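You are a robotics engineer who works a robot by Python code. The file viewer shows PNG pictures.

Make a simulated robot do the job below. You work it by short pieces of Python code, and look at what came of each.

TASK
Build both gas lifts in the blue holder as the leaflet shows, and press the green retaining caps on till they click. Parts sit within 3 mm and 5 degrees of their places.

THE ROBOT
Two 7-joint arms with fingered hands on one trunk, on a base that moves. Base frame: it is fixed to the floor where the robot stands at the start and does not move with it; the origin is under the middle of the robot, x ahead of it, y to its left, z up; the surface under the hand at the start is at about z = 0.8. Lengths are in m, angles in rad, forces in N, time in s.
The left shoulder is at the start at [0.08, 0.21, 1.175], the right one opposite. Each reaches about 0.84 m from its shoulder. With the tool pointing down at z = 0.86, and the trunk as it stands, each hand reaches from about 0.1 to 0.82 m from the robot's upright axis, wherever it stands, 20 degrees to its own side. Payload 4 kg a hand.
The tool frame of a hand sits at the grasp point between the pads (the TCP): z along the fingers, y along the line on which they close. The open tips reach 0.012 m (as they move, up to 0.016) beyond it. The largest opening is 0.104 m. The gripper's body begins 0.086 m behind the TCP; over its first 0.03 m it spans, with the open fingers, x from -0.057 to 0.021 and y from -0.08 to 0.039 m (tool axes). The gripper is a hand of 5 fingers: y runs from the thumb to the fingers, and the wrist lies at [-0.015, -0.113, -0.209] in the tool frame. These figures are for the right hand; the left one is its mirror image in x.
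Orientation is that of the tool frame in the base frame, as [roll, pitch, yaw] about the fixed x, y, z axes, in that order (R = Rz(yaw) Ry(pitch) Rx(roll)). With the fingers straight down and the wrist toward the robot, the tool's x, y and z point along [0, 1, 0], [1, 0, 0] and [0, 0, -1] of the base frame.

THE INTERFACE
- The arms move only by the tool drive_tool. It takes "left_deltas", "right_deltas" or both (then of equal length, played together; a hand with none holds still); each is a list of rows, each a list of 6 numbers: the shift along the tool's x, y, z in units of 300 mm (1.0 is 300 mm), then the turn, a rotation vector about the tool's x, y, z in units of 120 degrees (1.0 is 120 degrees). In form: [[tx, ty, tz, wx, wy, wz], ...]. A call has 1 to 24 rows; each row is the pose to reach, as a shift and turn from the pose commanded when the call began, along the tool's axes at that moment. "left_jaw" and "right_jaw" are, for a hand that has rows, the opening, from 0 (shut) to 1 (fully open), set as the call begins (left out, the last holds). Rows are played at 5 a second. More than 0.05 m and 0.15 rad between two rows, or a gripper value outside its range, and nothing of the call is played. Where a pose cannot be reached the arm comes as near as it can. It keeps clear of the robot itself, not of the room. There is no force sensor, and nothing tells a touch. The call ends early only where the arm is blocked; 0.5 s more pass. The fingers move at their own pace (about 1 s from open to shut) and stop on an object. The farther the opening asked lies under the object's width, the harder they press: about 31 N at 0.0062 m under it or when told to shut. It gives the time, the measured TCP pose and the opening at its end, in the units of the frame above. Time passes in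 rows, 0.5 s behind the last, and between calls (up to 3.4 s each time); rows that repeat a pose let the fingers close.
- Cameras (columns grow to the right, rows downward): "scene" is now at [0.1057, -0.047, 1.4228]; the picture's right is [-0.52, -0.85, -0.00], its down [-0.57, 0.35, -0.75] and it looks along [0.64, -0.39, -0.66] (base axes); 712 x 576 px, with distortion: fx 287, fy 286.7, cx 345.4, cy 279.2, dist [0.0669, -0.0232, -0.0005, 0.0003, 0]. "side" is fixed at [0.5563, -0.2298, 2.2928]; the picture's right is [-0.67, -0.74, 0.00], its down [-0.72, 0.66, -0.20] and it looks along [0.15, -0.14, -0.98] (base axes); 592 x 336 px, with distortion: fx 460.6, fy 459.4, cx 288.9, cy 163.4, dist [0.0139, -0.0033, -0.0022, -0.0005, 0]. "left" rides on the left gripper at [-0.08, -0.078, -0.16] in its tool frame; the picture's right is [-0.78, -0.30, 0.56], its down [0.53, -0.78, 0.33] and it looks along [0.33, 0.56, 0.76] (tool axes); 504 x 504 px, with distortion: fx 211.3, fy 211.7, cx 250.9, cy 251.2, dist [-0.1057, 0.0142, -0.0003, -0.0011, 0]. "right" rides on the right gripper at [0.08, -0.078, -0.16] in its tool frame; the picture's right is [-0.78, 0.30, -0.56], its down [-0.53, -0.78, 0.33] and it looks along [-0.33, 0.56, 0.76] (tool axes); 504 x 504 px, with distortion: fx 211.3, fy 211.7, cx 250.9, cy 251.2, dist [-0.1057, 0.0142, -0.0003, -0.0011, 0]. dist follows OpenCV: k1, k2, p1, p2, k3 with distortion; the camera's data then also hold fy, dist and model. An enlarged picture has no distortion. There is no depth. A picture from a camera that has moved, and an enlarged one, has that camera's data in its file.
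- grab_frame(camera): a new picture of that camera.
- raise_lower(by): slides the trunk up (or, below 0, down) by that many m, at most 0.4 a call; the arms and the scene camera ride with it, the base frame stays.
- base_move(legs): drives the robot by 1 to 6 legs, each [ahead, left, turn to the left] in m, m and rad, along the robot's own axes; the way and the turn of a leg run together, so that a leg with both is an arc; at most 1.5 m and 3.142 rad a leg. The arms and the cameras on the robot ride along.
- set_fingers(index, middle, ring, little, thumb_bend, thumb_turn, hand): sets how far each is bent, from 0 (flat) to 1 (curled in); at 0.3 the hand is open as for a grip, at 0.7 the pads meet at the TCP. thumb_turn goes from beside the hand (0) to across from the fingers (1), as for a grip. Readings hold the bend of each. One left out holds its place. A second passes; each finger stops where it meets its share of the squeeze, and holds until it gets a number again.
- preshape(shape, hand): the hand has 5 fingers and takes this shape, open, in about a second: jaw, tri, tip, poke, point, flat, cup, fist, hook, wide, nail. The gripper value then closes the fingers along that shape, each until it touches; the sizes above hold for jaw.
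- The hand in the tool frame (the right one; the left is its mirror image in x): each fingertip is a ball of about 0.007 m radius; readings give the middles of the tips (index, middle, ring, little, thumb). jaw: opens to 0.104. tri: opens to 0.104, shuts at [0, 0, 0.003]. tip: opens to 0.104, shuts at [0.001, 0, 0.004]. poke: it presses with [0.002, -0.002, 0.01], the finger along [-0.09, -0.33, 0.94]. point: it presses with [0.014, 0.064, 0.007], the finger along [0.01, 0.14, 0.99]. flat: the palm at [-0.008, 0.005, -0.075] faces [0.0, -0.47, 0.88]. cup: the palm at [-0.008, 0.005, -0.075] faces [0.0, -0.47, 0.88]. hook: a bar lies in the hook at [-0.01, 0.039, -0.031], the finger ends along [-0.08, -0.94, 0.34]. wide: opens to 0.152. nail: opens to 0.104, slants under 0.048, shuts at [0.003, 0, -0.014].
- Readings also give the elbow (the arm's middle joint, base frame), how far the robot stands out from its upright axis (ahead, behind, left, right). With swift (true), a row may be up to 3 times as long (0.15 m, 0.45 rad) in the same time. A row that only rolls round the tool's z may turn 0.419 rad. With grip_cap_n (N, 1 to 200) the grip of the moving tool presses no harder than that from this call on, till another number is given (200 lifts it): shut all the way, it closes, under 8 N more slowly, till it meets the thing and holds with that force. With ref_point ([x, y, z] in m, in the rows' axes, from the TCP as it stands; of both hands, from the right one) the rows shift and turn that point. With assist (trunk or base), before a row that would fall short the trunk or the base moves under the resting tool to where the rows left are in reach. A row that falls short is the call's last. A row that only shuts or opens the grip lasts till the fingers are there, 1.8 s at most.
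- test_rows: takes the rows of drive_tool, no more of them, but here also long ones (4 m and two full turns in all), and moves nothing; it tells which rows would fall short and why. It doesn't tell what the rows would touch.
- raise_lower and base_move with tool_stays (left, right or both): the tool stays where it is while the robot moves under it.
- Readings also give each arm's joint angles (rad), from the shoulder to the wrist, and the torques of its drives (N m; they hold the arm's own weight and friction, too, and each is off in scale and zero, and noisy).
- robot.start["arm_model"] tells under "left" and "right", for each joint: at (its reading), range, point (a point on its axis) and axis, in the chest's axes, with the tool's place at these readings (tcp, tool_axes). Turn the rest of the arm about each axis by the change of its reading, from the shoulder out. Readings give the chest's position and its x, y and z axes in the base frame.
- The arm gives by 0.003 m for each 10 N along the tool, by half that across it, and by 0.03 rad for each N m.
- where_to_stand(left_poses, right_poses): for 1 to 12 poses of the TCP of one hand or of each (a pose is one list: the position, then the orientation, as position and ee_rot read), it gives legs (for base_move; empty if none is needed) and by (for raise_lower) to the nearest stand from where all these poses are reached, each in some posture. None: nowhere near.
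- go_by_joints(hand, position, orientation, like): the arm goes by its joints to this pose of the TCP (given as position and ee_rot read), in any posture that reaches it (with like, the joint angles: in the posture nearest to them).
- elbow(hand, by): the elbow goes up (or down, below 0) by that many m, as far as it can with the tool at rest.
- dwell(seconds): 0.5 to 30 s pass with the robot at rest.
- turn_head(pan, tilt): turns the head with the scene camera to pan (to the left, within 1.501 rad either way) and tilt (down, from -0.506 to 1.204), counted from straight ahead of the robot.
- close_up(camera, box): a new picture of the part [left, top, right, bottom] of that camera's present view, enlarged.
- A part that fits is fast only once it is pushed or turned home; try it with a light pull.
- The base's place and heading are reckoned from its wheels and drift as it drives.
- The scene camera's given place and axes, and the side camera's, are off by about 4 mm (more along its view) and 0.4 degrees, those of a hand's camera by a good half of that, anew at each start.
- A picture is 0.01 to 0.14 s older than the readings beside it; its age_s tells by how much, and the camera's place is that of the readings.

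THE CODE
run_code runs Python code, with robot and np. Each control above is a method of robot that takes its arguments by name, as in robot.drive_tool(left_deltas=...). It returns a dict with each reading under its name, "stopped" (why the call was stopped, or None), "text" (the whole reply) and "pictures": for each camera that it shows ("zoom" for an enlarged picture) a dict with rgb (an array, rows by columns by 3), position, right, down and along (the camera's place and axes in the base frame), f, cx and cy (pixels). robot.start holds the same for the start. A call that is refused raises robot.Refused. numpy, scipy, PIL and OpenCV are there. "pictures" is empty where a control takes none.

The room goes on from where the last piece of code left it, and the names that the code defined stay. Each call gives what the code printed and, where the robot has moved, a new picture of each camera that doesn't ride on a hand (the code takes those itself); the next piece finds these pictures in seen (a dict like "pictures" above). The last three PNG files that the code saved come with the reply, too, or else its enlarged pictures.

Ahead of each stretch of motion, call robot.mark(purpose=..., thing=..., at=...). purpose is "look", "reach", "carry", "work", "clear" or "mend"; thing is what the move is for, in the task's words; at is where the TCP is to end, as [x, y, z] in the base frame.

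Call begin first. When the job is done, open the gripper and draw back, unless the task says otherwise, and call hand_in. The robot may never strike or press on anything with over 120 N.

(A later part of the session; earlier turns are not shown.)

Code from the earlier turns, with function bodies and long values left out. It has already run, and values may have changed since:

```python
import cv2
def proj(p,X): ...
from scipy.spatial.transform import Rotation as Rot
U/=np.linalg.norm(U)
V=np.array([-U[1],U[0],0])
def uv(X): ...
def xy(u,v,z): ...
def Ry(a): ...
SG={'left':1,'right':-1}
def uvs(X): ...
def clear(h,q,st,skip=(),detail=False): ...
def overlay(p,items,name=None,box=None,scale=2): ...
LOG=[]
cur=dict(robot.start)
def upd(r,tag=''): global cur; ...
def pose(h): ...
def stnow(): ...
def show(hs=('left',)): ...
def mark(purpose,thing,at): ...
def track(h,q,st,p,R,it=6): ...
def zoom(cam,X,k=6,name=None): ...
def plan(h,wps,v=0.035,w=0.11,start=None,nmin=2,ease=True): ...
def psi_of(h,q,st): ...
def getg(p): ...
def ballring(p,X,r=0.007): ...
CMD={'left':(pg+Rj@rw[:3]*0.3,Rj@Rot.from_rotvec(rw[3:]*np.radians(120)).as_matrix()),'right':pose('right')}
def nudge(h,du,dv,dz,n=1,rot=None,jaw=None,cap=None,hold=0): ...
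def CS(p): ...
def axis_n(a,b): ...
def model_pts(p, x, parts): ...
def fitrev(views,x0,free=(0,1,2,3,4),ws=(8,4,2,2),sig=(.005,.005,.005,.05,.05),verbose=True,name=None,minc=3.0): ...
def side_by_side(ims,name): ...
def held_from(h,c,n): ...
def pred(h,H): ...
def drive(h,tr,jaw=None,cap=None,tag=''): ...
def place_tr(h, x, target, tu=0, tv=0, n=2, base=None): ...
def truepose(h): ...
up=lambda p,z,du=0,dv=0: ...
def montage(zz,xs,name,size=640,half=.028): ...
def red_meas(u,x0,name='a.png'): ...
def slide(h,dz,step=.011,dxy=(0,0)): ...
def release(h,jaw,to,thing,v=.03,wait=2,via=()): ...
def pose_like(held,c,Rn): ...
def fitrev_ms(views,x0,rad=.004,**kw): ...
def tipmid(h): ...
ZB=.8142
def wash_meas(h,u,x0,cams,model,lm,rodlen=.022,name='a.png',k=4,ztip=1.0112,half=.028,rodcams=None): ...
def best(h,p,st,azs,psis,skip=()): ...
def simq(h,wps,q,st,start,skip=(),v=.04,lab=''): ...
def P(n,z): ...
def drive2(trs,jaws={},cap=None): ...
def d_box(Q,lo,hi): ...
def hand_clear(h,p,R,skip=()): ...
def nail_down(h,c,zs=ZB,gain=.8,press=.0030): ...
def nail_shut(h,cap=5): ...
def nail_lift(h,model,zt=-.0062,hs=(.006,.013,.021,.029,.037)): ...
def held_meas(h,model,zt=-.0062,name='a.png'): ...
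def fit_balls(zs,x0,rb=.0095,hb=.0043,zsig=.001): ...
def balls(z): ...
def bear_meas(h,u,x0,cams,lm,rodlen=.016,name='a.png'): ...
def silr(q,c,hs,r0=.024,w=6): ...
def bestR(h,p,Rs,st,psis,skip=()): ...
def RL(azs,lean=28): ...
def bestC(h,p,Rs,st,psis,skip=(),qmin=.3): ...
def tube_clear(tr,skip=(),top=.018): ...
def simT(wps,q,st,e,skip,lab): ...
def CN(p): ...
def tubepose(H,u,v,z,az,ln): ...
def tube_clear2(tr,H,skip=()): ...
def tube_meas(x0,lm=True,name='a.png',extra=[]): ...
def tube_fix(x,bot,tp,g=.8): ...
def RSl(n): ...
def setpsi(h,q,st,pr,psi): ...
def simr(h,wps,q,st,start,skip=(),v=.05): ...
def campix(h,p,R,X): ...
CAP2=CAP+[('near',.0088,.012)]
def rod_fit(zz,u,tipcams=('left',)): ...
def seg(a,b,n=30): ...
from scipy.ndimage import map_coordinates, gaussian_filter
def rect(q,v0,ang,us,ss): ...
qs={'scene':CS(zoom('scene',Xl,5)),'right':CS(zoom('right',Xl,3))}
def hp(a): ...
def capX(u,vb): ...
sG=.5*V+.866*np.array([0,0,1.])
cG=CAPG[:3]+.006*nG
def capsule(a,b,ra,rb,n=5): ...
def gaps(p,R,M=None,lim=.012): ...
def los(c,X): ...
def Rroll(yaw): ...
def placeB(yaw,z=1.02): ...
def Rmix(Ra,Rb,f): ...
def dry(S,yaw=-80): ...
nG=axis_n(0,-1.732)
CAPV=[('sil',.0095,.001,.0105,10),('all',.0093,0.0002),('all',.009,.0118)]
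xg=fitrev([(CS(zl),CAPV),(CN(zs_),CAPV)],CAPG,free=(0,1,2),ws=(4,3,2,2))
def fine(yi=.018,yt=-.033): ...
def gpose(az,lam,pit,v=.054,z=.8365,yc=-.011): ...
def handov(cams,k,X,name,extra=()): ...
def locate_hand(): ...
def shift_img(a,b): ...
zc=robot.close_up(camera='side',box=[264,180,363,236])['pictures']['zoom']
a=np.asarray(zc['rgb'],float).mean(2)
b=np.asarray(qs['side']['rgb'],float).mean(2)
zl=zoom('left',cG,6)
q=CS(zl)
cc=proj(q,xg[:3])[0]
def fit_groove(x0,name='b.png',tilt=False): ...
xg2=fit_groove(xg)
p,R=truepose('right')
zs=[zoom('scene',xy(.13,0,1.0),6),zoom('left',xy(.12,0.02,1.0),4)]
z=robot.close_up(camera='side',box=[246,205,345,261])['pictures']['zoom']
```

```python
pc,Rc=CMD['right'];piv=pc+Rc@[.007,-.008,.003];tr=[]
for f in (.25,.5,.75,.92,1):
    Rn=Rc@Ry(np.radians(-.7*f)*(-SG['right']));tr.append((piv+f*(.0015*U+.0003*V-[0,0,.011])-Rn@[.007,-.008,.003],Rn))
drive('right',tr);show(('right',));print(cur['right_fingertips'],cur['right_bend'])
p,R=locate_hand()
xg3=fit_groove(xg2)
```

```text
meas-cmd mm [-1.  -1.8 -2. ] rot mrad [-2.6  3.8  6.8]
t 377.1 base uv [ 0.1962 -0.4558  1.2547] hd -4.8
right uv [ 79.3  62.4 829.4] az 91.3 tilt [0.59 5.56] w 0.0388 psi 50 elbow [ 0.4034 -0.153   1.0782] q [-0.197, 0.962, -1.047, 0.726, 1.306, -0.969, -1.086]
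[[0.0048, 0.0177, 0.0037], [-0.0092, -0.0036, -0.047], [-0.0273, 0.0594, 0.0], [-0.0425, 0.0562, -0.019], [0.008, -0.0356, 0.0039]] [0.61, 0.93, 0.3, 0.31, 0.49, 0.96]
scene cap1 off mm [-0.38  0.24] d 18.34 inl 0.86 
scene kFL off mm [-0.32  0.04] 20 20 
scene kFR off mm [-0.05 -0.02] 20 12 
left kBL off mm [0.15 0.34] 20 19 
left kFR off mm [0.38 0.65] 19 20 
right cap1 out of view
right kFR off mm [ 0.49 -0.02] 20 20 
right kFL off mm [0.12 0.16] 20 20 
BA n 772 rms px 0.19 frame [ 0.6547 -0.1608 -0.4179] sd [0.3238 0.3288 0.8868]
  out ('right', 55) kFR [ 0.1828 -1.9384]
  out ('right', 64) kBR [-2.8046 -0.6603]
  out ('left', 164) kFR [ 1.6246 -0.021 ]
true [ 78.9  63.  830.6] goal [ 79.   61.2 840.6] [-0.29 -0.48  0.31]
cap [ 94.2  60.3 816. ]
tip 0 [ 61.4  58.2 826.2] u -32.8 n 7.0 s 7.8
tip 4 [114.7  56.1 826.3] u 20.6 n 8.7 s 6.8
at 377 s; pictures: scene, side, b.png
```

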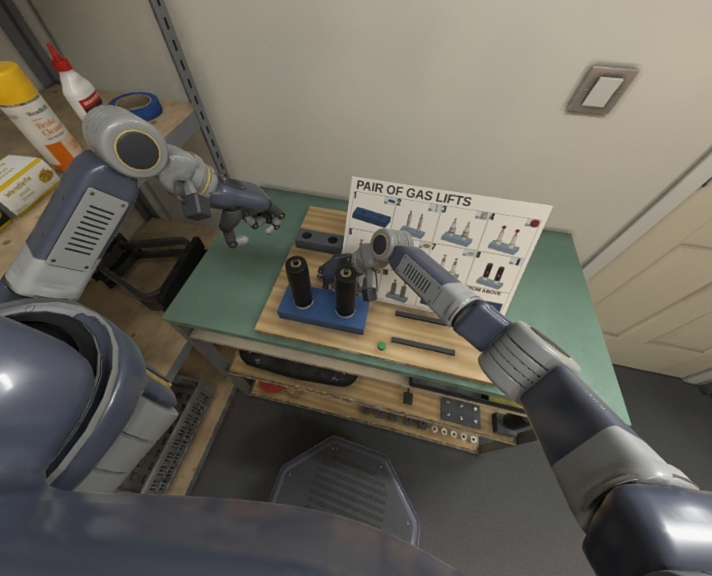

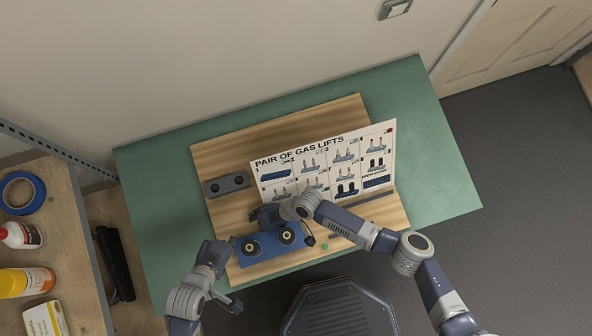

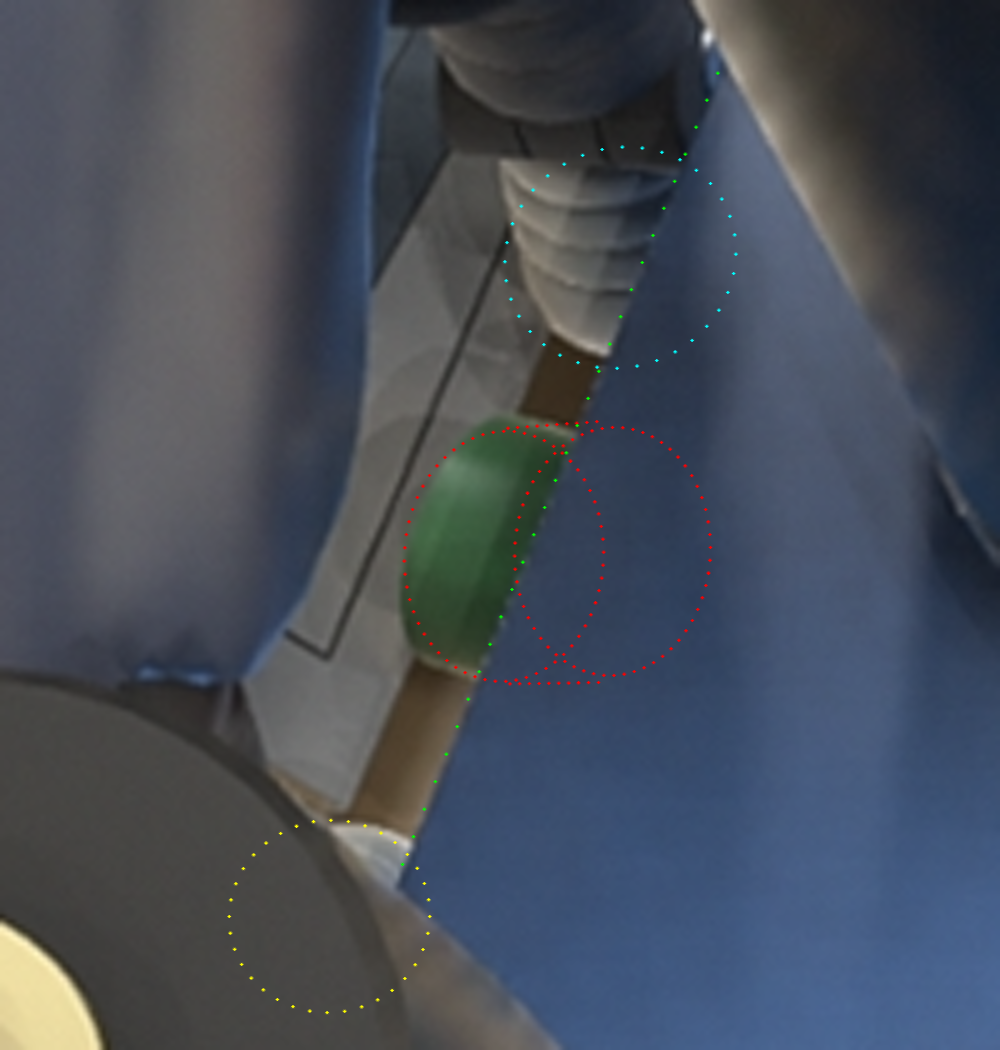

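```python
zl=zoom('left',cG,6);getg(zl);q=CS(zl);im=np.asarray(q['rgb'],float)
G=im[...,1]-(im[...,0]+im[...,2])/2
cc=proj(q,xy(.091,.056,.826))[0];x0_,y0_=int(cc[0]-55),int(cc[1]-55);sub=G[y0_:y0_+110,x0_:x0_+110]
yy,xx_=np.mgrid[y0_:y0_+110,x0_:x0_+110]
e=proj(q,seg((.06,.0448,.8492),(.12,.0448,.8492),2));nrm=np.array([e[1,1]-e[0,1],e[0,0]-e[1,0]]);nrm/=np.linalg.norm(nrm)
if (proj(q,xy(.09,.07,.8492))[0]-e[0])@nrm<0:nrm=-nrm
valid=((xx_-e[0,0])*nrm[0]+(yy-e[0,1])*nrm[1])>2.5
mask=np.clip((sub-3)/8,0,1)
def cyl_pts(c,n,r=.0095,h=.012,ch=.0005):
    a=np.cross(n,[0,0,1.]) if abs(n[2])<.99 else U.copy();a/=np.linalg.norm(a);b=np.cross(n,a);t=np.linspace(0,2*np.pi,48,endpoint=False);C_=np.outer(np.cos(t),a)+np.outer(np.sin(t),b)
    return np.r_[c+(r-ch)*C_,c+ch*n+r*C_,c+(h-ch)*n+r*C_,c+h*n+(r-ch)*C_]
def mk(y):
    u,v,yaw,el=y;n=np.cos(el)*(-V*np.cos(yaw)+U*np.sin(yaw))+np.array([0,0,np.sin(el)]);zb=ZB+.0095*np.cos(el)+max(0,-.012*np.sin(el));return xy(u,v,zb),n
def cost(y):
    px=proj(q,cyl_pts(*mk(y)))-[x0_,y0_];m=np.zeros((440,440),'u1');cv2.fillConvexPoly(m,cv2.convexHull(np.round((px+.5)*4*16-8).astype('i4')),255,cv2.LINE_AA,4)
    m=cv2.resize(m,(110,110),interpolation=cv2.INTER_AREA)/255;return ((m-mask)**2)[valid].sum()
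from scipy.optimize import minimize
for el in (0,5,10,15,20,30):
    s=minimize(lambda y:cost([y[0]/1000,y[1]/1000,np.radians(y[2]),np.radians(el)]),[90,59,0],method='Nelder-Mead',options=dict(initial_simplex=[[90,59,0],[92,59,0],[90,61,0],[90,59,6]],xatol=.02,fatol=.02))
    c,n=mk([s.x[0]/1000,s.x[1]/1000,np.radians(s.x[2]),np.radians(el)]);print(el,np.round(s.x,1),round(s.fun,1),'min v',round(uvs(cyl_pts(c,n))[:,1].min()*1000,1))
    if el==0:cS,nS=c,n
overlay(q,[cyl_pts(cS,nS)],'b.png',box=(cc[0]-100,cc[1]-110,cc[0]+100,cc[1]+100),scale=5)
z=robot.close_up(camera='side',box=[264,180,363,236])['pictures']['zoom'];a=np.asarray(z['rgb'],float).mean(2)
for box in [(60,10,200,80),(330,10,560,90),(400,90,580,160)]:
    x0,y0,x1,y1=box;s,resp=cv2.phaseCorrelate(b[y0:y1,x0:x1],a[y0:y1,x0:x1],cv2.createHanningWindow((x1-x0,y1-y0),cv2.CV_64F));print(box,np.round(np.array(s)*.52,1),round(resp,2))
```

```text
0 [92.5 60.7 -4.5] 7.4 min v 48.0
5 [92.4 60.1 -5.7] 3.1 min v 47.0
10 [92.4 59.5 -6.5] 6.4 min v 45.9
15 [92.4 59.  -8.2] 13.5 min v 44.8
20 [92.5 58.5 -9.4] 22.0 min v 44.0
30 [ 92.6  57.6 -12.2] 45.0 min v 42.7
(60, 10, 200, 80) [-1.5 -7.9] 0.61
(330, 10, 560, 90) [-1.5 -4.2] 0.86
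(400, 90, 580, 160) [-1.9 -4.2] 0.68
at 377 s; pictures: b.png
```

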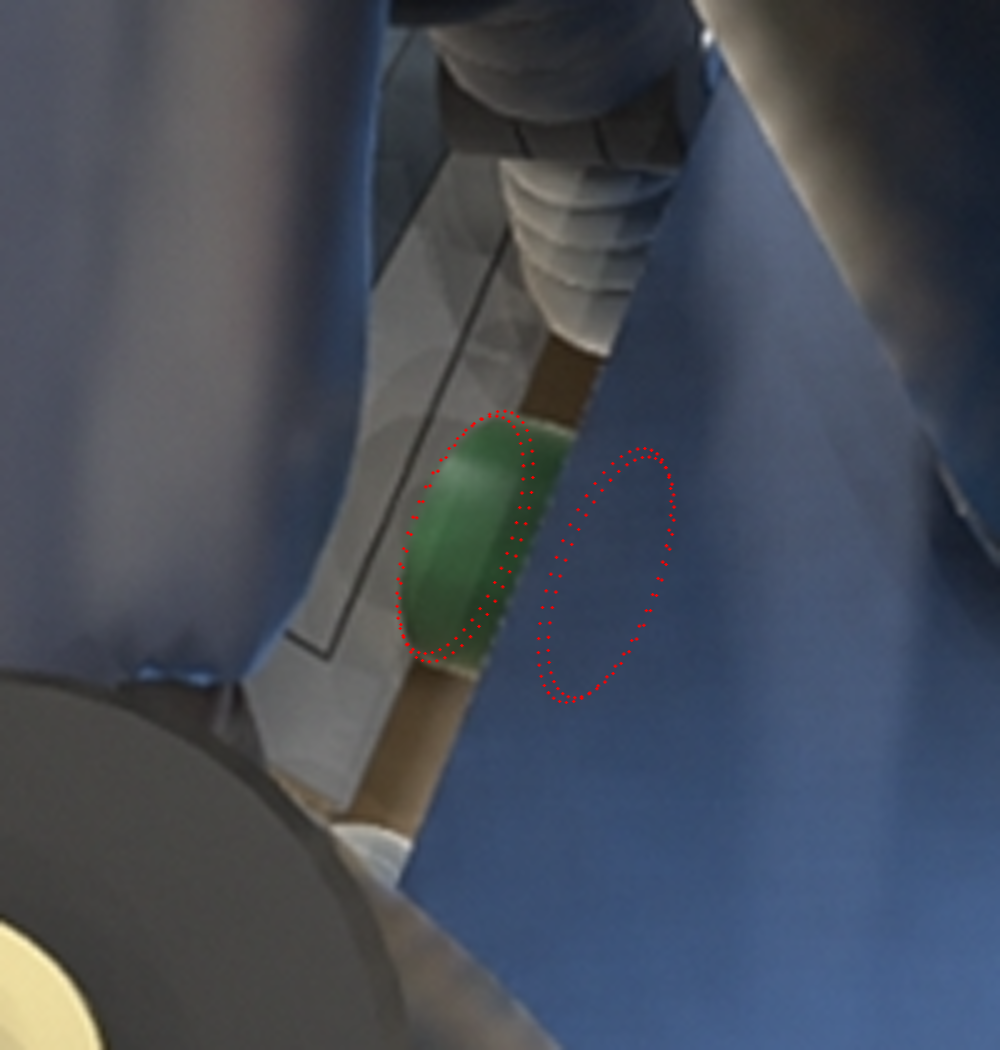

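```python
nudge('right',3.5,-.5,-1.6,n=2)
print(cur['right_fingertips'],cur['right_bend'])
r=upd(robot.set_fingers(index=.708,thumb_bend=.585,hand='right'))
print(cur['right_fingertips'],cur['right_bend'],cur['right_grip_width'])
p,R=locate_hand();T=p+np.array(cur['right_fingertips'])@R.T;print(np.round(uvs(T[[0,4]])*1000,1))
zl=zoom('left',cG,6);q=CS(zl);cc=proj(q,cS)[0]
overlay(q,[cyl_pts(cS,nS),ballring(q,T[0],.007),ballring(q,T[4],.008)],'b.png',box=(cc[0]-100,cc[1]-110,cc[0]+100,cc[1]+100),scale=5);
```

```text
meas-cmd mm [-2.5  0.3 -0.2] rot mrad [0.  4.8 1. ]
t 378.0 base uv [ 0.1961 -0.4559  1.2546] hd -4.8
right uv [ 81.3  64.  829.6] az 91.0 tilt [0.51 5.44] w 0.0332 psi 50 elbow [ 0.4041 -0.1556  1.0738] q [-0.19, 0.958, -1.047, 0.731, 1.304, -0.969, -1.087]
[[0.0067, 0.016, 0.0035], [-0.0092, -0.0036, -0.047], [-0.0273, 0.0594, 0.0], [-0.0425, 0.0562, -0.019], [0.0076, -0.0331, 0.0017]] [0.64, 0.93, 0.3, 0.31, 0.5, 0.96]
[[0.0079, 0.0107, 0.0039], [-0.0092, -0.0036, -0.047], [-0.0273, 0.0594, 0.0], [-0.0425, 0.0562, -0.019], [0.0077, -0.0219, 0.002]] [0.67, 0.93, 0.3, 0.31, 0.59, 0.96] 0.0168
scene cap1 off mm [-0.38  0.1 ] d 18.33 inl 0.84 
scene kFL off mm [-0.29 -0.08] 20 20 
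scene kFR off mm [-0.09 -0.18] 20 17 
left kBL off mm [0.17 0.29] 20 19 
left kFR off mm [0.37 0.58] 19 20 
right cap1 out of view
right kFR off mm [ 0.34 -0.44] 20 20 
right kFL off mm [ 0.63 -0.46] 20 20 
BA n 779 rms px 0.19 frame [ 0.6547 -0.1608 -0.4178] sd [0.3108 0.3123 0.8735]
  out ('right', 55) kFR [ 0.1799 -1.9367]
  out ('right', 64) kBR [-2.8    -0.6516]
  out ('left', 164) kFR [ 1.6208 -0.0285]
true [ 81.6  63.8 829.9] goal [ 79.   61.2 840.6] [-0.34 -0.49  0.19]
[[ 71.1  56.1 825.2]
 [103.7  56.7 827.4]]
at 379 s; pictures: scene, side, b.png
```

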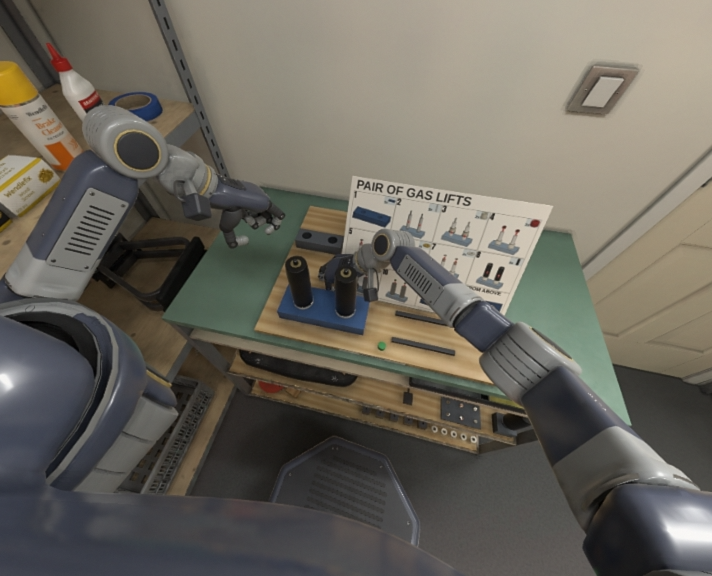

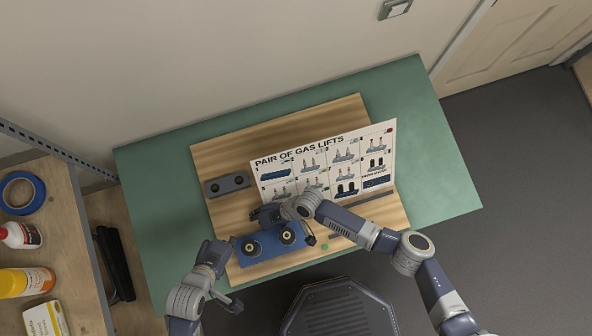

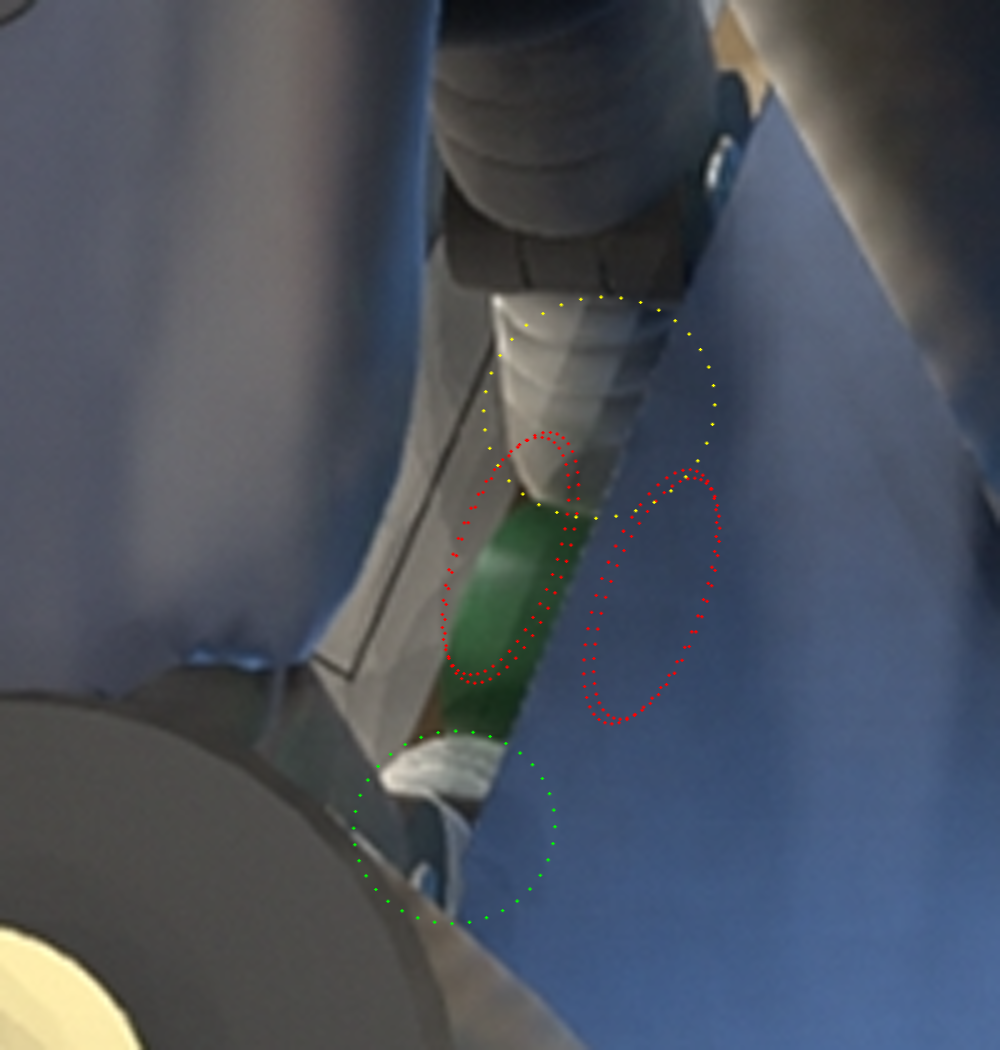

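```python
pc,Rc=CMD['right'];pL0=pose('right')
mark('carry','first green retaining cap',xy(.11,0,1.02))
drive('right',[(up(pc,dz,0,dz*.18),Rc) for dz in (.005,.014,.026,.038,.046)]);show(('right',));print(cur['right_fingertips'],cur['right_bend'])
p,R=locate_hand();T=p+np.array(cur['right_fingertips'])@R.T;print(np.round(uvs(T[[0,4]])*1000,1))
m_=(T[0]+T[4])/2
zs=[zoom(c,m_,6) for c in ('left','right','scene')];side_by_side([cv2.resize(z['rgb'],None,fx=1.15,fy=1.15,interpolation=cv2.INTER_CUBIC) for z in zs],'a.png')
```

```text
meas-cmd mm [-0.4 -1.1 -0.7] rot mrad [-0.7  3.   7. ]
t 380.7 base uv [ 0.1961 -0.4559  1.2546] hd -4.8
right uv [ 83.4  70.8 875.1] az 91.3 tilt [0.47 5.56] w 0.0159 psi 50 elbow [ 0.4108 -0.1454  1.0888] q [-0.159, 1.016, -1.033, 0.812, 1.285, -1.058, -1.012]
[[0.0077, 0.0102, 0.0048], [-0.0092, -0.0036, -0.047], [-0.0273, 0.0594, 0.0], [-0.0425, 0.0562, -0.019], [0.0094, -0.0208, 0.0022]] [0.66, 0.93, 0.3, 0.31, 0.59, 0.96]
scene cap1 off mm [-0.38  0.23] d 18.33 inl 0.86 
scene kFL off mm [-0.33  0.1 ] 20 20 
scene kFR off mm [-0.07  0.03] 20 15 
left kBL off mm [0.13 0.51] 20 19 
left kFR off mm [0.4  0.77] 19 20 
right cap1 out of view
right kFR off mm [-0.46  0.2 ] 20 20 
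right kFL off mm [-1.67  0.32] 20 15 
BA n 786 rms px 0.19 frame [ 0.6548 -0.1607 -0.4178] sd [0.3009 0.2999 0.8643]
  out ('right', 55) kFR [ 0.1781 -1.9301]
  out ('right', 64) kBR [-2.8015 -0.6479]
  out ('left', 164) kFR [ 1.6223 -0.0359]
true [ 83.2  70.7 875.9] goal [ 79.   61.1 840.6] [-0.29 -0.63  0.36]
[[ 73.2  63.3 870.3]
 [104.3  62.  873. ]]
at 381 s; pictures: scene, side, a.png
```

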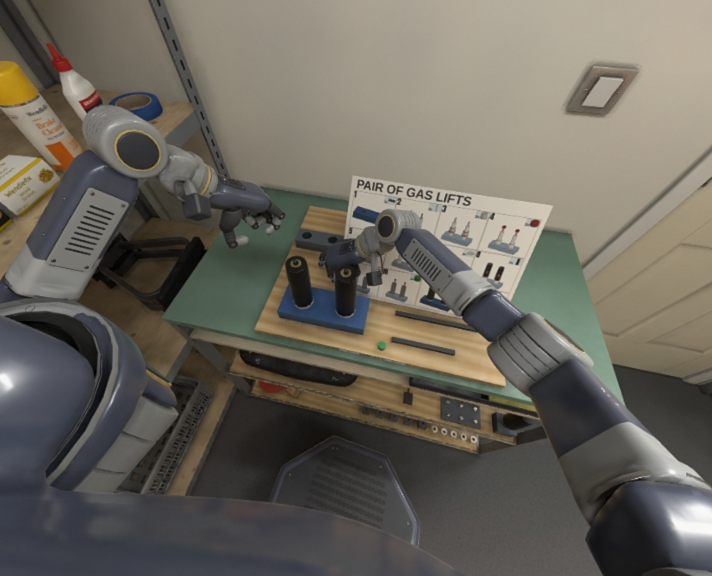

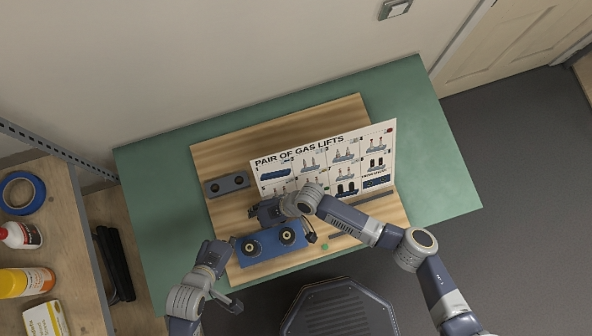

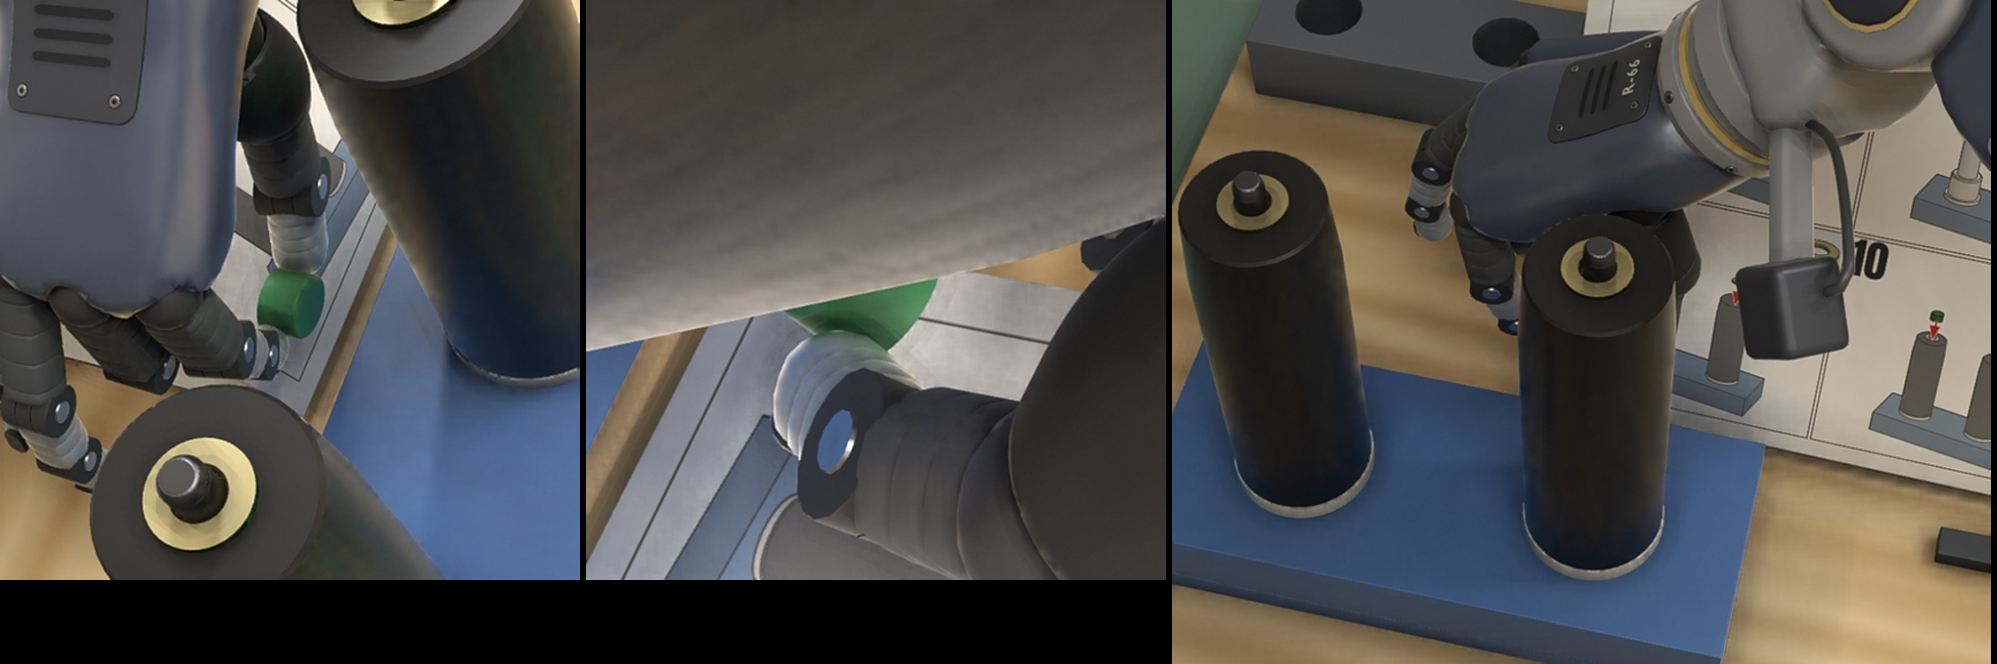

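```python
_axn=axis_n
def fit_cap(zz,c0,n0,parts=None,name='a.png',ws=(8,5,3,2,2),sig=(.002,.002,.002,.15,.15),ms=False,half=.022):
    global axis_n
    parts=parts or [('sil',.0095,.001,.0105,10),('near',.0093,0.0002),('far',.0093,.0117),('near',.0088,.012)]
    e1=U-n0*(U@n0) if abs(U@n0)<.8 else V-n0*(V@n0);e1/=np.linalg.norm(e1);e2=np.cross(n0,e1)
    def ax(a,b):n=a*e1+b*e2+n0;return n/np.linalg.norm(n)
    axis_n=ax
    try:
        vs=[(CS(z),parts) for z in zz];x0=np.r_[c0,0,0]
        x=fitrev_ms(vs,x0,rad=.002,ws=ws,sig=sig) if ms else fitrev(vs,x0,ws=ws,sig=sig)
        montage(zz,[(x,parts)],name,half=half);n=ax(x[3],x[4])
    finally:axis_n=_axn
    print('  n (u,v,z)',np.round([n@U,n@V,n[2]],3));return x[:3],n
getg(zs[0])
n0=-V*.99+np.array([0,0,.1]);n0/=np.linalg.norm(n0)
c,n=fit_cap(zs[:1],m_-[0,0,.0025]-.0035*n0,n0)
d=m_-c;print('pinch along axis',round(d@n*1000,1),'off axis',np.round((d-n*(d@n))*1000,1))
HG=(R.T@(c-p),R.T@n);print(HG)
```

```text
rev [ 90.34  67.48 866.4 ] tilt deg [-2.38 -4.84] inl 82 of 110
  n (u,v,z) [-0.041 -0.999  0.016]
pinch along axis 5.0 off axis [0.7 1.2 5.1]
(array([ 0.0043, -0.0069,  0.0092]), array([ 0.9912,  0.0637, -0.1158]))
at 381 s; pictures: a.png
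```

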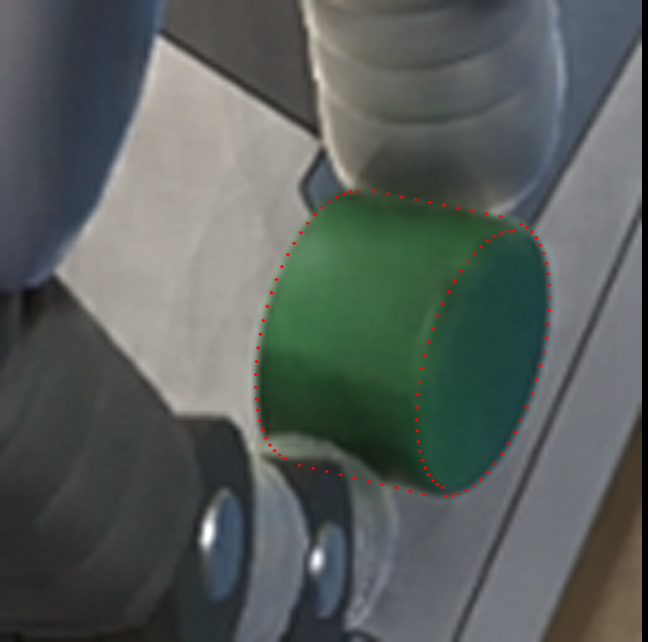

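```python
getg(zs[1])
c,n=fit_cap(zs[:2],c,n,parts=[('sil',.0095,.001,.0105,10),('near',.0093,0.0002),('far',.0093,0.0002),('far',.0093,.0117),('near',.0088,.012)],ws=(12,8,5,3,2),sig=(.003,.003,.003,.1,.1))
d=m_-c;print('pinch along axis',round(d@n*1000,1),'off axis',np.round((d-n*(d@n))*1000,1))
for i in (0,4):d=T[i]-c;print(i,round(d@n*1000,1),round(np.linalg.norm(d-n*(d@n))*1000,1))
HG=(R.T@(c-p),R.T@n);print(HG)
```

```text
rev [ 89.01  65.86 869.84] tilt deg [ 0.04 -0.67] inl 107 of 280
  n (u,v,z) [-0.041 -0.999  0.005]
pinch along axis 3.2 off axis [0.1 0.1 1.8]
0 3.2 15.7
4 3.2 15.7
(array([ 0.0056, -0.0056,  0.0056]), array([ 0.9926,  0.063 , -0.1041]))
at 381 s; pictures: a.png
```

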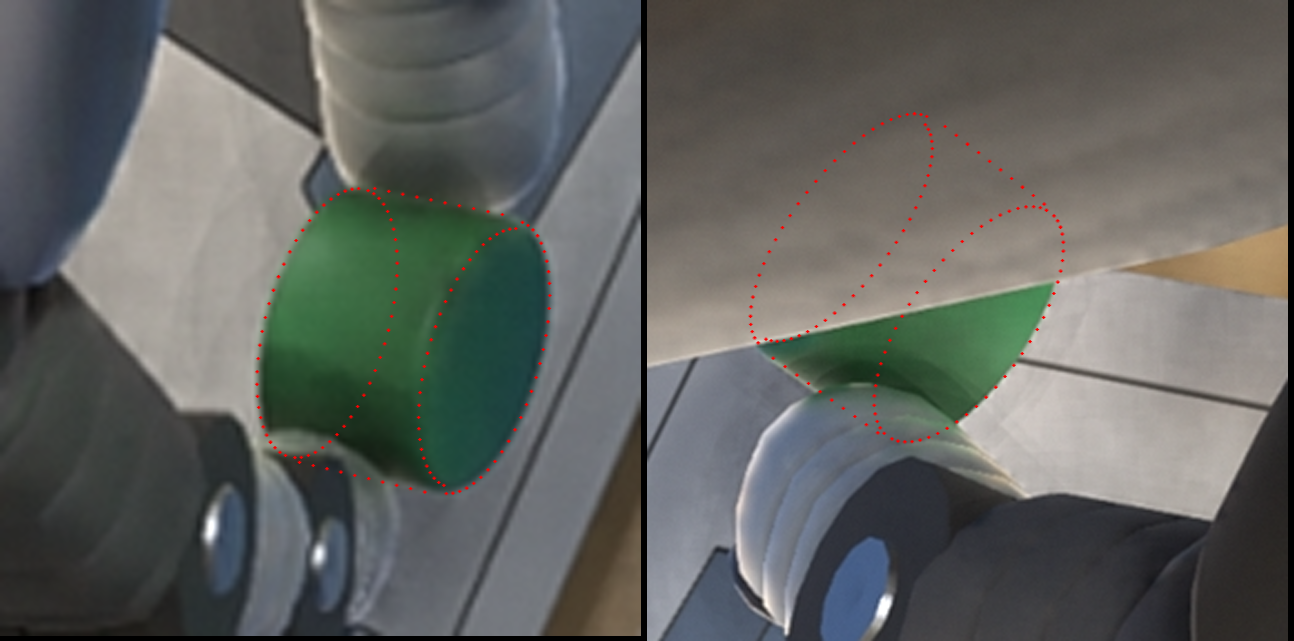

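```python
def fine(yi=.0102,yt=-.0208):
    return {'itip':[((.0077,yi,.0048),.007)],'ttip':[((.0094,yt,.0022),.008)],
       'index':capsule((.0077,yi+.004,-.001),(.0077,yi+.012,-.009),.007,.0085,3)+capsule((.0077,yi+.012,-.009),(.0077,.033,-.033),.0085,.01)+capsule((.0077,.033,-.033),(.008,.02,-.078),.01,.013),
       'thumb':capsule((.009,yt-.004,-.001),(.008,yt-.016,-.012),.008,.01,3)+capsule((.008,yt-.016,-.012),(.005,-.042,-.05),.01,.02)+capsule((.005,-.042,-.05),(.001,-.035,-.085),.022,.022),
       'middle':capsule((-.01,.022,-.08),(-.01,.022,-.032),.011,.009)+capsule((-.01,.022,-.032),(-.009,-.002,-.033),.009,.009),
       'ring':capsule((-.028,.02,-.08),(-.028,.054,-.048),.011,.009)+capsule((-.028,.054,-.048),(-.0273,.0594,0),.009,.007),
       'little':capsule((-.046,.014,-.078),(-.043,.046,-.056),.011,.008)+capsule((-.043,.046,-.056),(-.0425,.056,-.019),.008,.007),
       'ulnar':capsule((-.046,.012,-.080),(-.044,-.05,-.113),.016,.017,8),'radial':capsule((.006,.015,-.082),(.004,-.05,-.117),.015,.018,8),
       'wrist':capsule((-.015,-.06,-.13),(-.015,-.113,-.209),.04,.05),'cam':[((.083,-.084,-.168),.024),((.04,-.09,-.175),.012)],
       'cap':[(HG[0]+.006*HG[1],.011)]}
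def Rflat(yaw,H_):
    # cap upright; tool z heads toward -u turned by yaw (deg, + toward +v)
    a=np.radians(yaw);z=-U*np.cos(a)+V*np.sin(a);x_=np.array([0,0,1.]);R=np.c_[x_,np.cross(z,x_),z]
    return Rot.from_rotvec(np.cross(R@H_[1],[0,0,1.])).as_matrix()@R
H=held_from('right',c,n);pc,Rc=CMD['right'];WP={}
for yaw in (-30,-15,0,15):
    RB=Rflat(yaw,H);pB=xy(.1092,0,1.0112+.016)-RB@H[0]
    wp=[(xy(.088,.078,.96),Rc),(xy(.098,.066,1.03),Rmix(Rc,RB,.15)),(xy(.108,.03,1.062),Rmix(Rc,RB,.6)),(pB,RB)]
    tr=plan('right',wp,v=.035,w=.125,start=CMD['right']);WP[yaw]=wp
    q_=np.array(cur['right_joint angles']);Qs=[]
    for p_,R_ in tr:q_,e=track('right',q_,stnow(),p_,R_);Qs.append(q_)
    Qs=np.array(Qs);Dm={}
    for p_,R_ in tr[1:]:
        for k,v in gaps(p_,R_,lim=.02).items():Dm[k]=min(Dm.get(k,99),float(v))
    print(yaw,len(tr),'q',np.round(q_,2),'max step',np.round(abs(np.diff(Qs,axis=0)).max(0),2),'min|j5|',round(abs(Qs[:,5]).min(),2),'psi',round(psi_of('right',q_,stnow())),{k:round(float(v)*1000) for k,v in clear('right',q_,stnow(),('B',),True).items()});print('   ',Dm)
    print('    seated',{k:float(v) for k,v in gaps(pB-[0,0,.021],RB,lim=.008).items()})
```

```text
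-30 19 q [ 0.15  0.53 -0.63  1.19  1.8  -1.11 -0.03] max step [0.02 0.08 0.05 0.05 0.06 0.07 0.07] min|j5| 1.09 psi 20 {'leaf': 59, 'shelf': 473, 'wall': 381, 'table': 102, 'A': 75, 'body': 85}
    {'itip-B': 14.5, 'ttip-B': 13.4, 'thumb-B': 15.5, 'middle-B': 14.0, 'cap-B': 10.9, 'index-B': 17.6}
    seated {'itip-B': 2.7, 'ttip-B': 1.5, 'index-B': 4.1, 'thumb-B': 1.1, 'middle-B': 5.5, 'cap-B': -10.1}
-15 20 q [ 0.24  0.32 -0.68  1.45  1.6  -0.85  0.09] max step [0.03 0.08 0.04 0.05 0.05 0.06 0.08] min|j5| 0.85 psi 14 {'leaf': 76, 'shelf': 478, 'wall': 399, 'table': 105, 'A': 80, 'body': 60}
    {'itip-B': 14.4, 'ttip-B': 13.4, 'thumb-B': 15.5, 'middle-B': 13.9, 'cap-B': 10.9, 'index-B': 17.5}
    seated {'itip-B': 2.6, 'ttip-B': 1.6, 'index-B': 4.1, 'thumb-B': 1.2, 'middle-B': 5.4, 'cap-B': -10.1}
0 21 q [ 0.28  0.12 -0.73  1.64  1.33 -0.59  0.24] max step [0.04 0.09 0.04 0.05 0.04 0.07 0.09] min|j5| 0.59 psi 6 {'leaf': 92, 'shelf': 483, 'wall': 413, 'table': 111, 'A': 80, 'body': 32}
    {'itip-B': 14.4, 'ttip-B': 13.5, 'thumb-B': 15.6, 'middle-B': 13.9, 'cap-B': 10.9, 'index-B': 17.5}
    seated {'itip-B': 2.5, 'ttip-B': 1.7, 'index-B': 4.1, 'thumb-B': 1.2, 'middle-B': 5.4, 'cap-B': -10.1}
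15 23 q [ 0.22 -0.04 -0.77  1.75  0.79 -0.29  0.65] max step [0.05 0.09 0.04 0.07 0.06 0.09 0.09] min|j5| 0.29 psi -2 {'leaf': 105, 'shelf': 480, 'wall': 425, 'table': 1000, 'A': 78, 'body': 12}
    {'cap-B': 10.9, 'itip-B': 14.3, 'ttip-B': 13.5, 'thumb-B': 15.6, 'middle-B': 13.9, 'index-B': 17.4}
    seated {'itip-B': 2.4, 'ttip-B': 1.8, 'index-B': 4.1, 'thumb-B': 1.2, 'middle-B': 5.4, 'cap-B': -10.1}
at 381 s; pictures: none, as the robot has not moved
```

```python
RB=Rflat(-22,H);pB=xy(.1092,0,1.0112+.013)-RB@H[0]
wp=[(xy(.088,.078,.96),Rc),(xy(.098,.066,1.03),Rmix(Rc,RB,.15)),(xy(.108,.03,1.058),Rmix(Rc,RB,.62)),(pB,RB)]
tr=plan('right',wp,v=.035,w=.12,start=CMD['right']);print(len(tr),min(min(gaps(p_,R_,lim=.05).values()) for p_,R_ in tr[1:]))
mark('carry','first green retaining cap',pB)
drive('right',tr);show(('right',));print(cur['right_fingertips'],cur['right_bend'])
LM7={'left':['kBL','kFR'],'right':['kFR','kFL','kBL'],'scene':['cap1','kFL','kFR','rA']}
x,_,zz=wash_meas('right',.1096,pred('right',H),('right','left','scene'),CAP2,LM7,rodlen=.009)
xr,xw=rod_fit(zz,.1096)
```

```text
20 7.9
  meas-cmd mm [ 0.3 -0.3  0.6] rot mrad [-2.   0.3  1.4]
t 385.1 base uv [ 0.1961 -0.4559  1.2543] hd -4.8
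right uv [ 112.3    7.  1020.1] az 22.3 tilt [-52.88 -21.25] w 0.0158 psi 17 elbow [ 0.4571 -0.296   0.9735] q [0.216, 0.408, -0.661, 1.34, 1.702, -0.972, 0.028]
[[0.0077, 0.0102, 0.0048], [-0.0092, -0.0036, -0.047], [-0.0273, 0.0594, 0.0], [-0.0425, 0.0562, -0.019], [0.0094, -0.0208, 0.0022]] [0.66, 0.93, 0.3, 0.31, 0.59, 0.96]
left kBL off mm [0.11 0.42] 20 15 
left kFR off mm [0.34 0.52] 18 20 
right kFR off mm [-0.6  -0.93] 20 15 
right kFL no edges
right kBL no edges
scene cap1 off mm [-0.42  0.05] d 18.31 inl 0.86 
scene kFL off mm [-0.39 -0.05] 20 20 
scene kFR off mm [-0.39 -0.17] 20 20 
scene rA off mm [0.06 0.39] d 29.08 inl 1.00 
BA n 793 rms px 0.19 frame [ 0.6548 -0.1607 -0.4179] sd [0.2909 0.2918 0.8558]
  out ('right', 55) kFR [ 0.1736 -1.9258]
  out ('right', 64) kBR [-2.8096 -0.6515]
  out ('left', 164) kFR [ 1.6284 -0.0308]
rev [ 109.15   -0.39 1023.08] tilt deg [ 1.61 -3.52] inl 166 of 330
rev [ 110.07   -0.43 1011.2 ] tilt deg [0. 0.] inl 92 of 264
rev [ 110.07   -0.44 1011.2 ] tilt deg [0. 0.] inl 55 of 132
rev [108.96  -0.82 999.17] tilt deg [0. 0.] inl 140 of 450
at 385 s; pictures: scene, side, a.png
```

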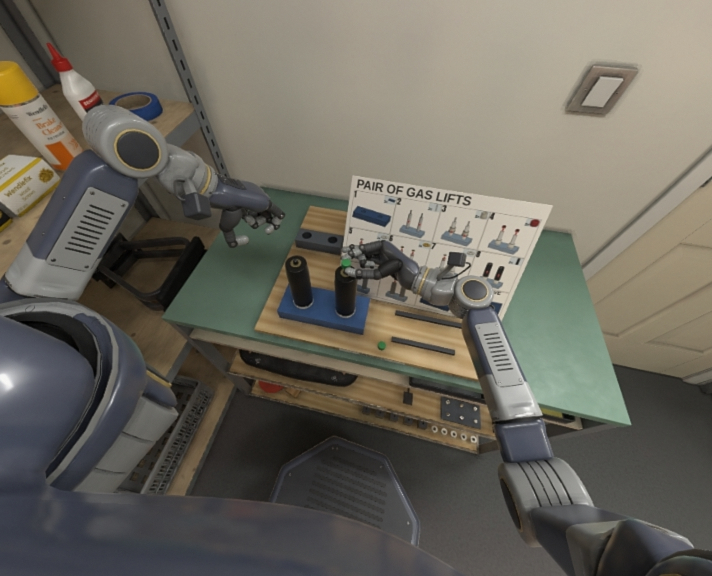

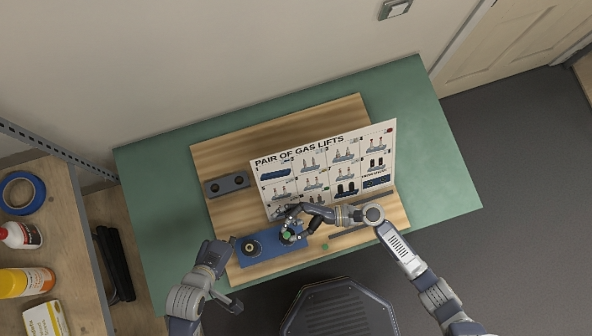

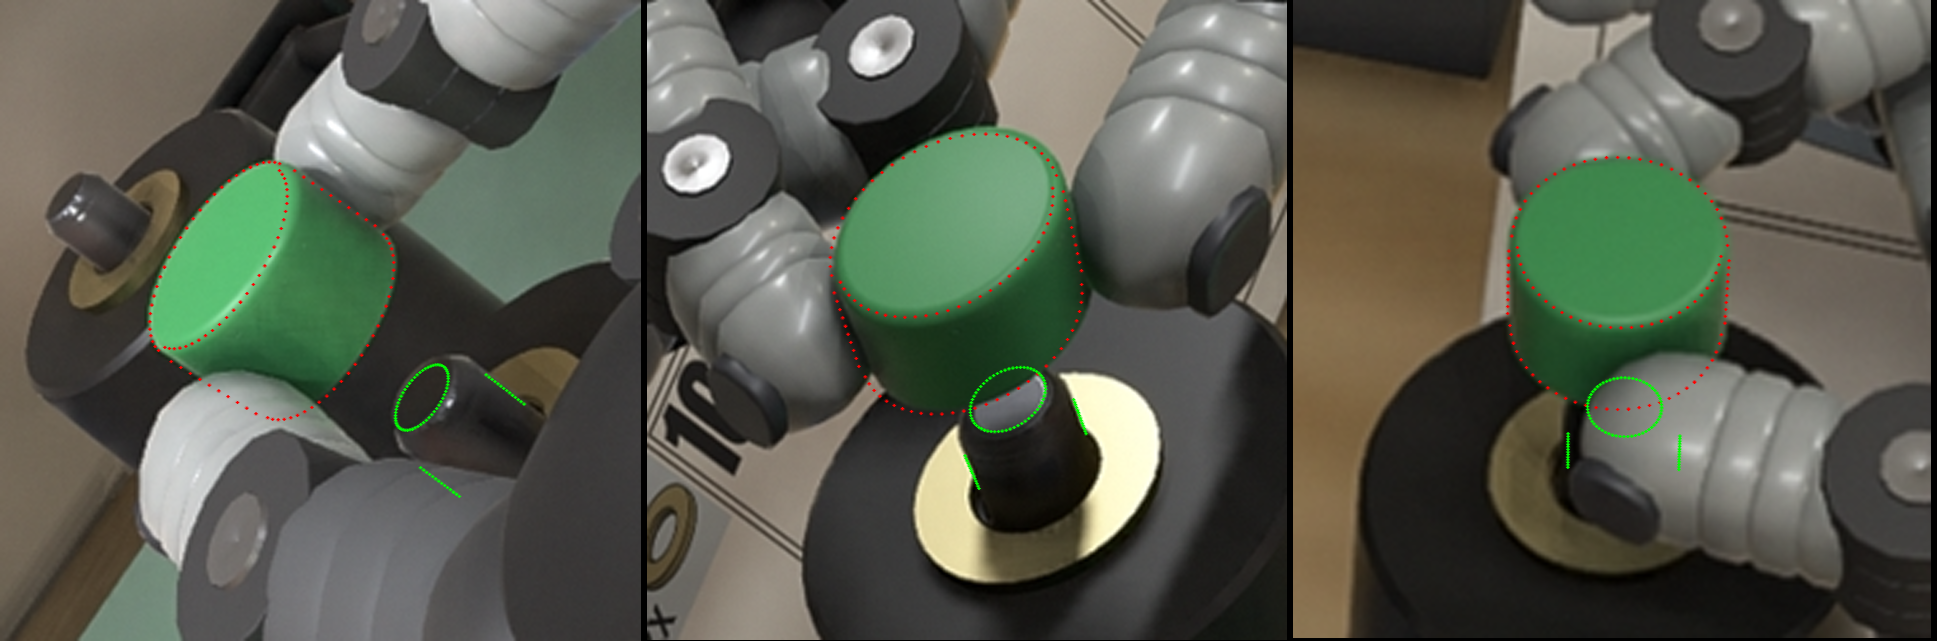

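```python
H=held_from('right',x[:3],axis_n(*x[3:]))
tgt=np.r_[x[:2]+(xr[:2]-x[:2])*.7,xr[2]+.003]
drive('right',place_tr('right',x,tgt,.4,-.8,3));show(('right',))
LM7['right']=['kFR']
x,_,zz=wash_meas('right',.1096,pred('right',H),('right','left','scene'),CAP2,LM7,rodlen=.009)
xr2,xw=rod_fit(zz,.1096,tipcams=())
```

```text
meas-cmd mm [-1.1 -0.   0.7] rot mrad [2.3 1.9 1.6]
t 386.1 base uv [ 0.1962 -0.4559  1.2543] hd -4.8
right uv [ 111.6    7.1 1011.1] az 22.3 tilt [-52.76 -21.57] w 0.0158 psi 17 elbow [ 0.4547 -0.2992  0.9731] q [0.22, 0.408, -0.67, 1.328, 1.677, -0.977, 0.077]
left kBL off mm [0.18 0.48] 20 16 
left kFR off mm [0.49 0.58] 16 20 
right kFR off mm [-1.38 -0.82] 20 14 
scene cap1 off mm [-0.32  0.14] d 18.33 inl 0.84 
scene kFL off mm [-0.27  0.01] 20 20 
scene kFR off mm [-0.21 -0.02] 20 20 
scene rA off mm [0.13 0.44] d 29.07 inl 1.00 
BA n 800 rms px 0.19 frame [ 0.6548 -0.1607 -0.418 ] sd [0.2832 0.2857 0.849 ]
  out ('right', 55) kFR [ 0.1672 -1.9236]
  out ('right', 64) kBR [-2.8176 -0.6532]
  out ('left', 164) kFR [ 1.6328 -0.0294]
rev [ 109.6     0.47 1013.79] tilt deg [ 0.85 -0.6 ] inl 175 of 330
rev [ 110.71    0.01 1011.2 ] tilt deg [0. 0.] inl 51 of 264
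rev [ 110.12   -0.41 1011.2 ] tilt deg [0. 0.] inl 23 of 72
rev [109.42  -0.43 998.56] tilt deg [0. 0.] inl 134 of 450
at 386 s; pictures: scene, side, a.png
```

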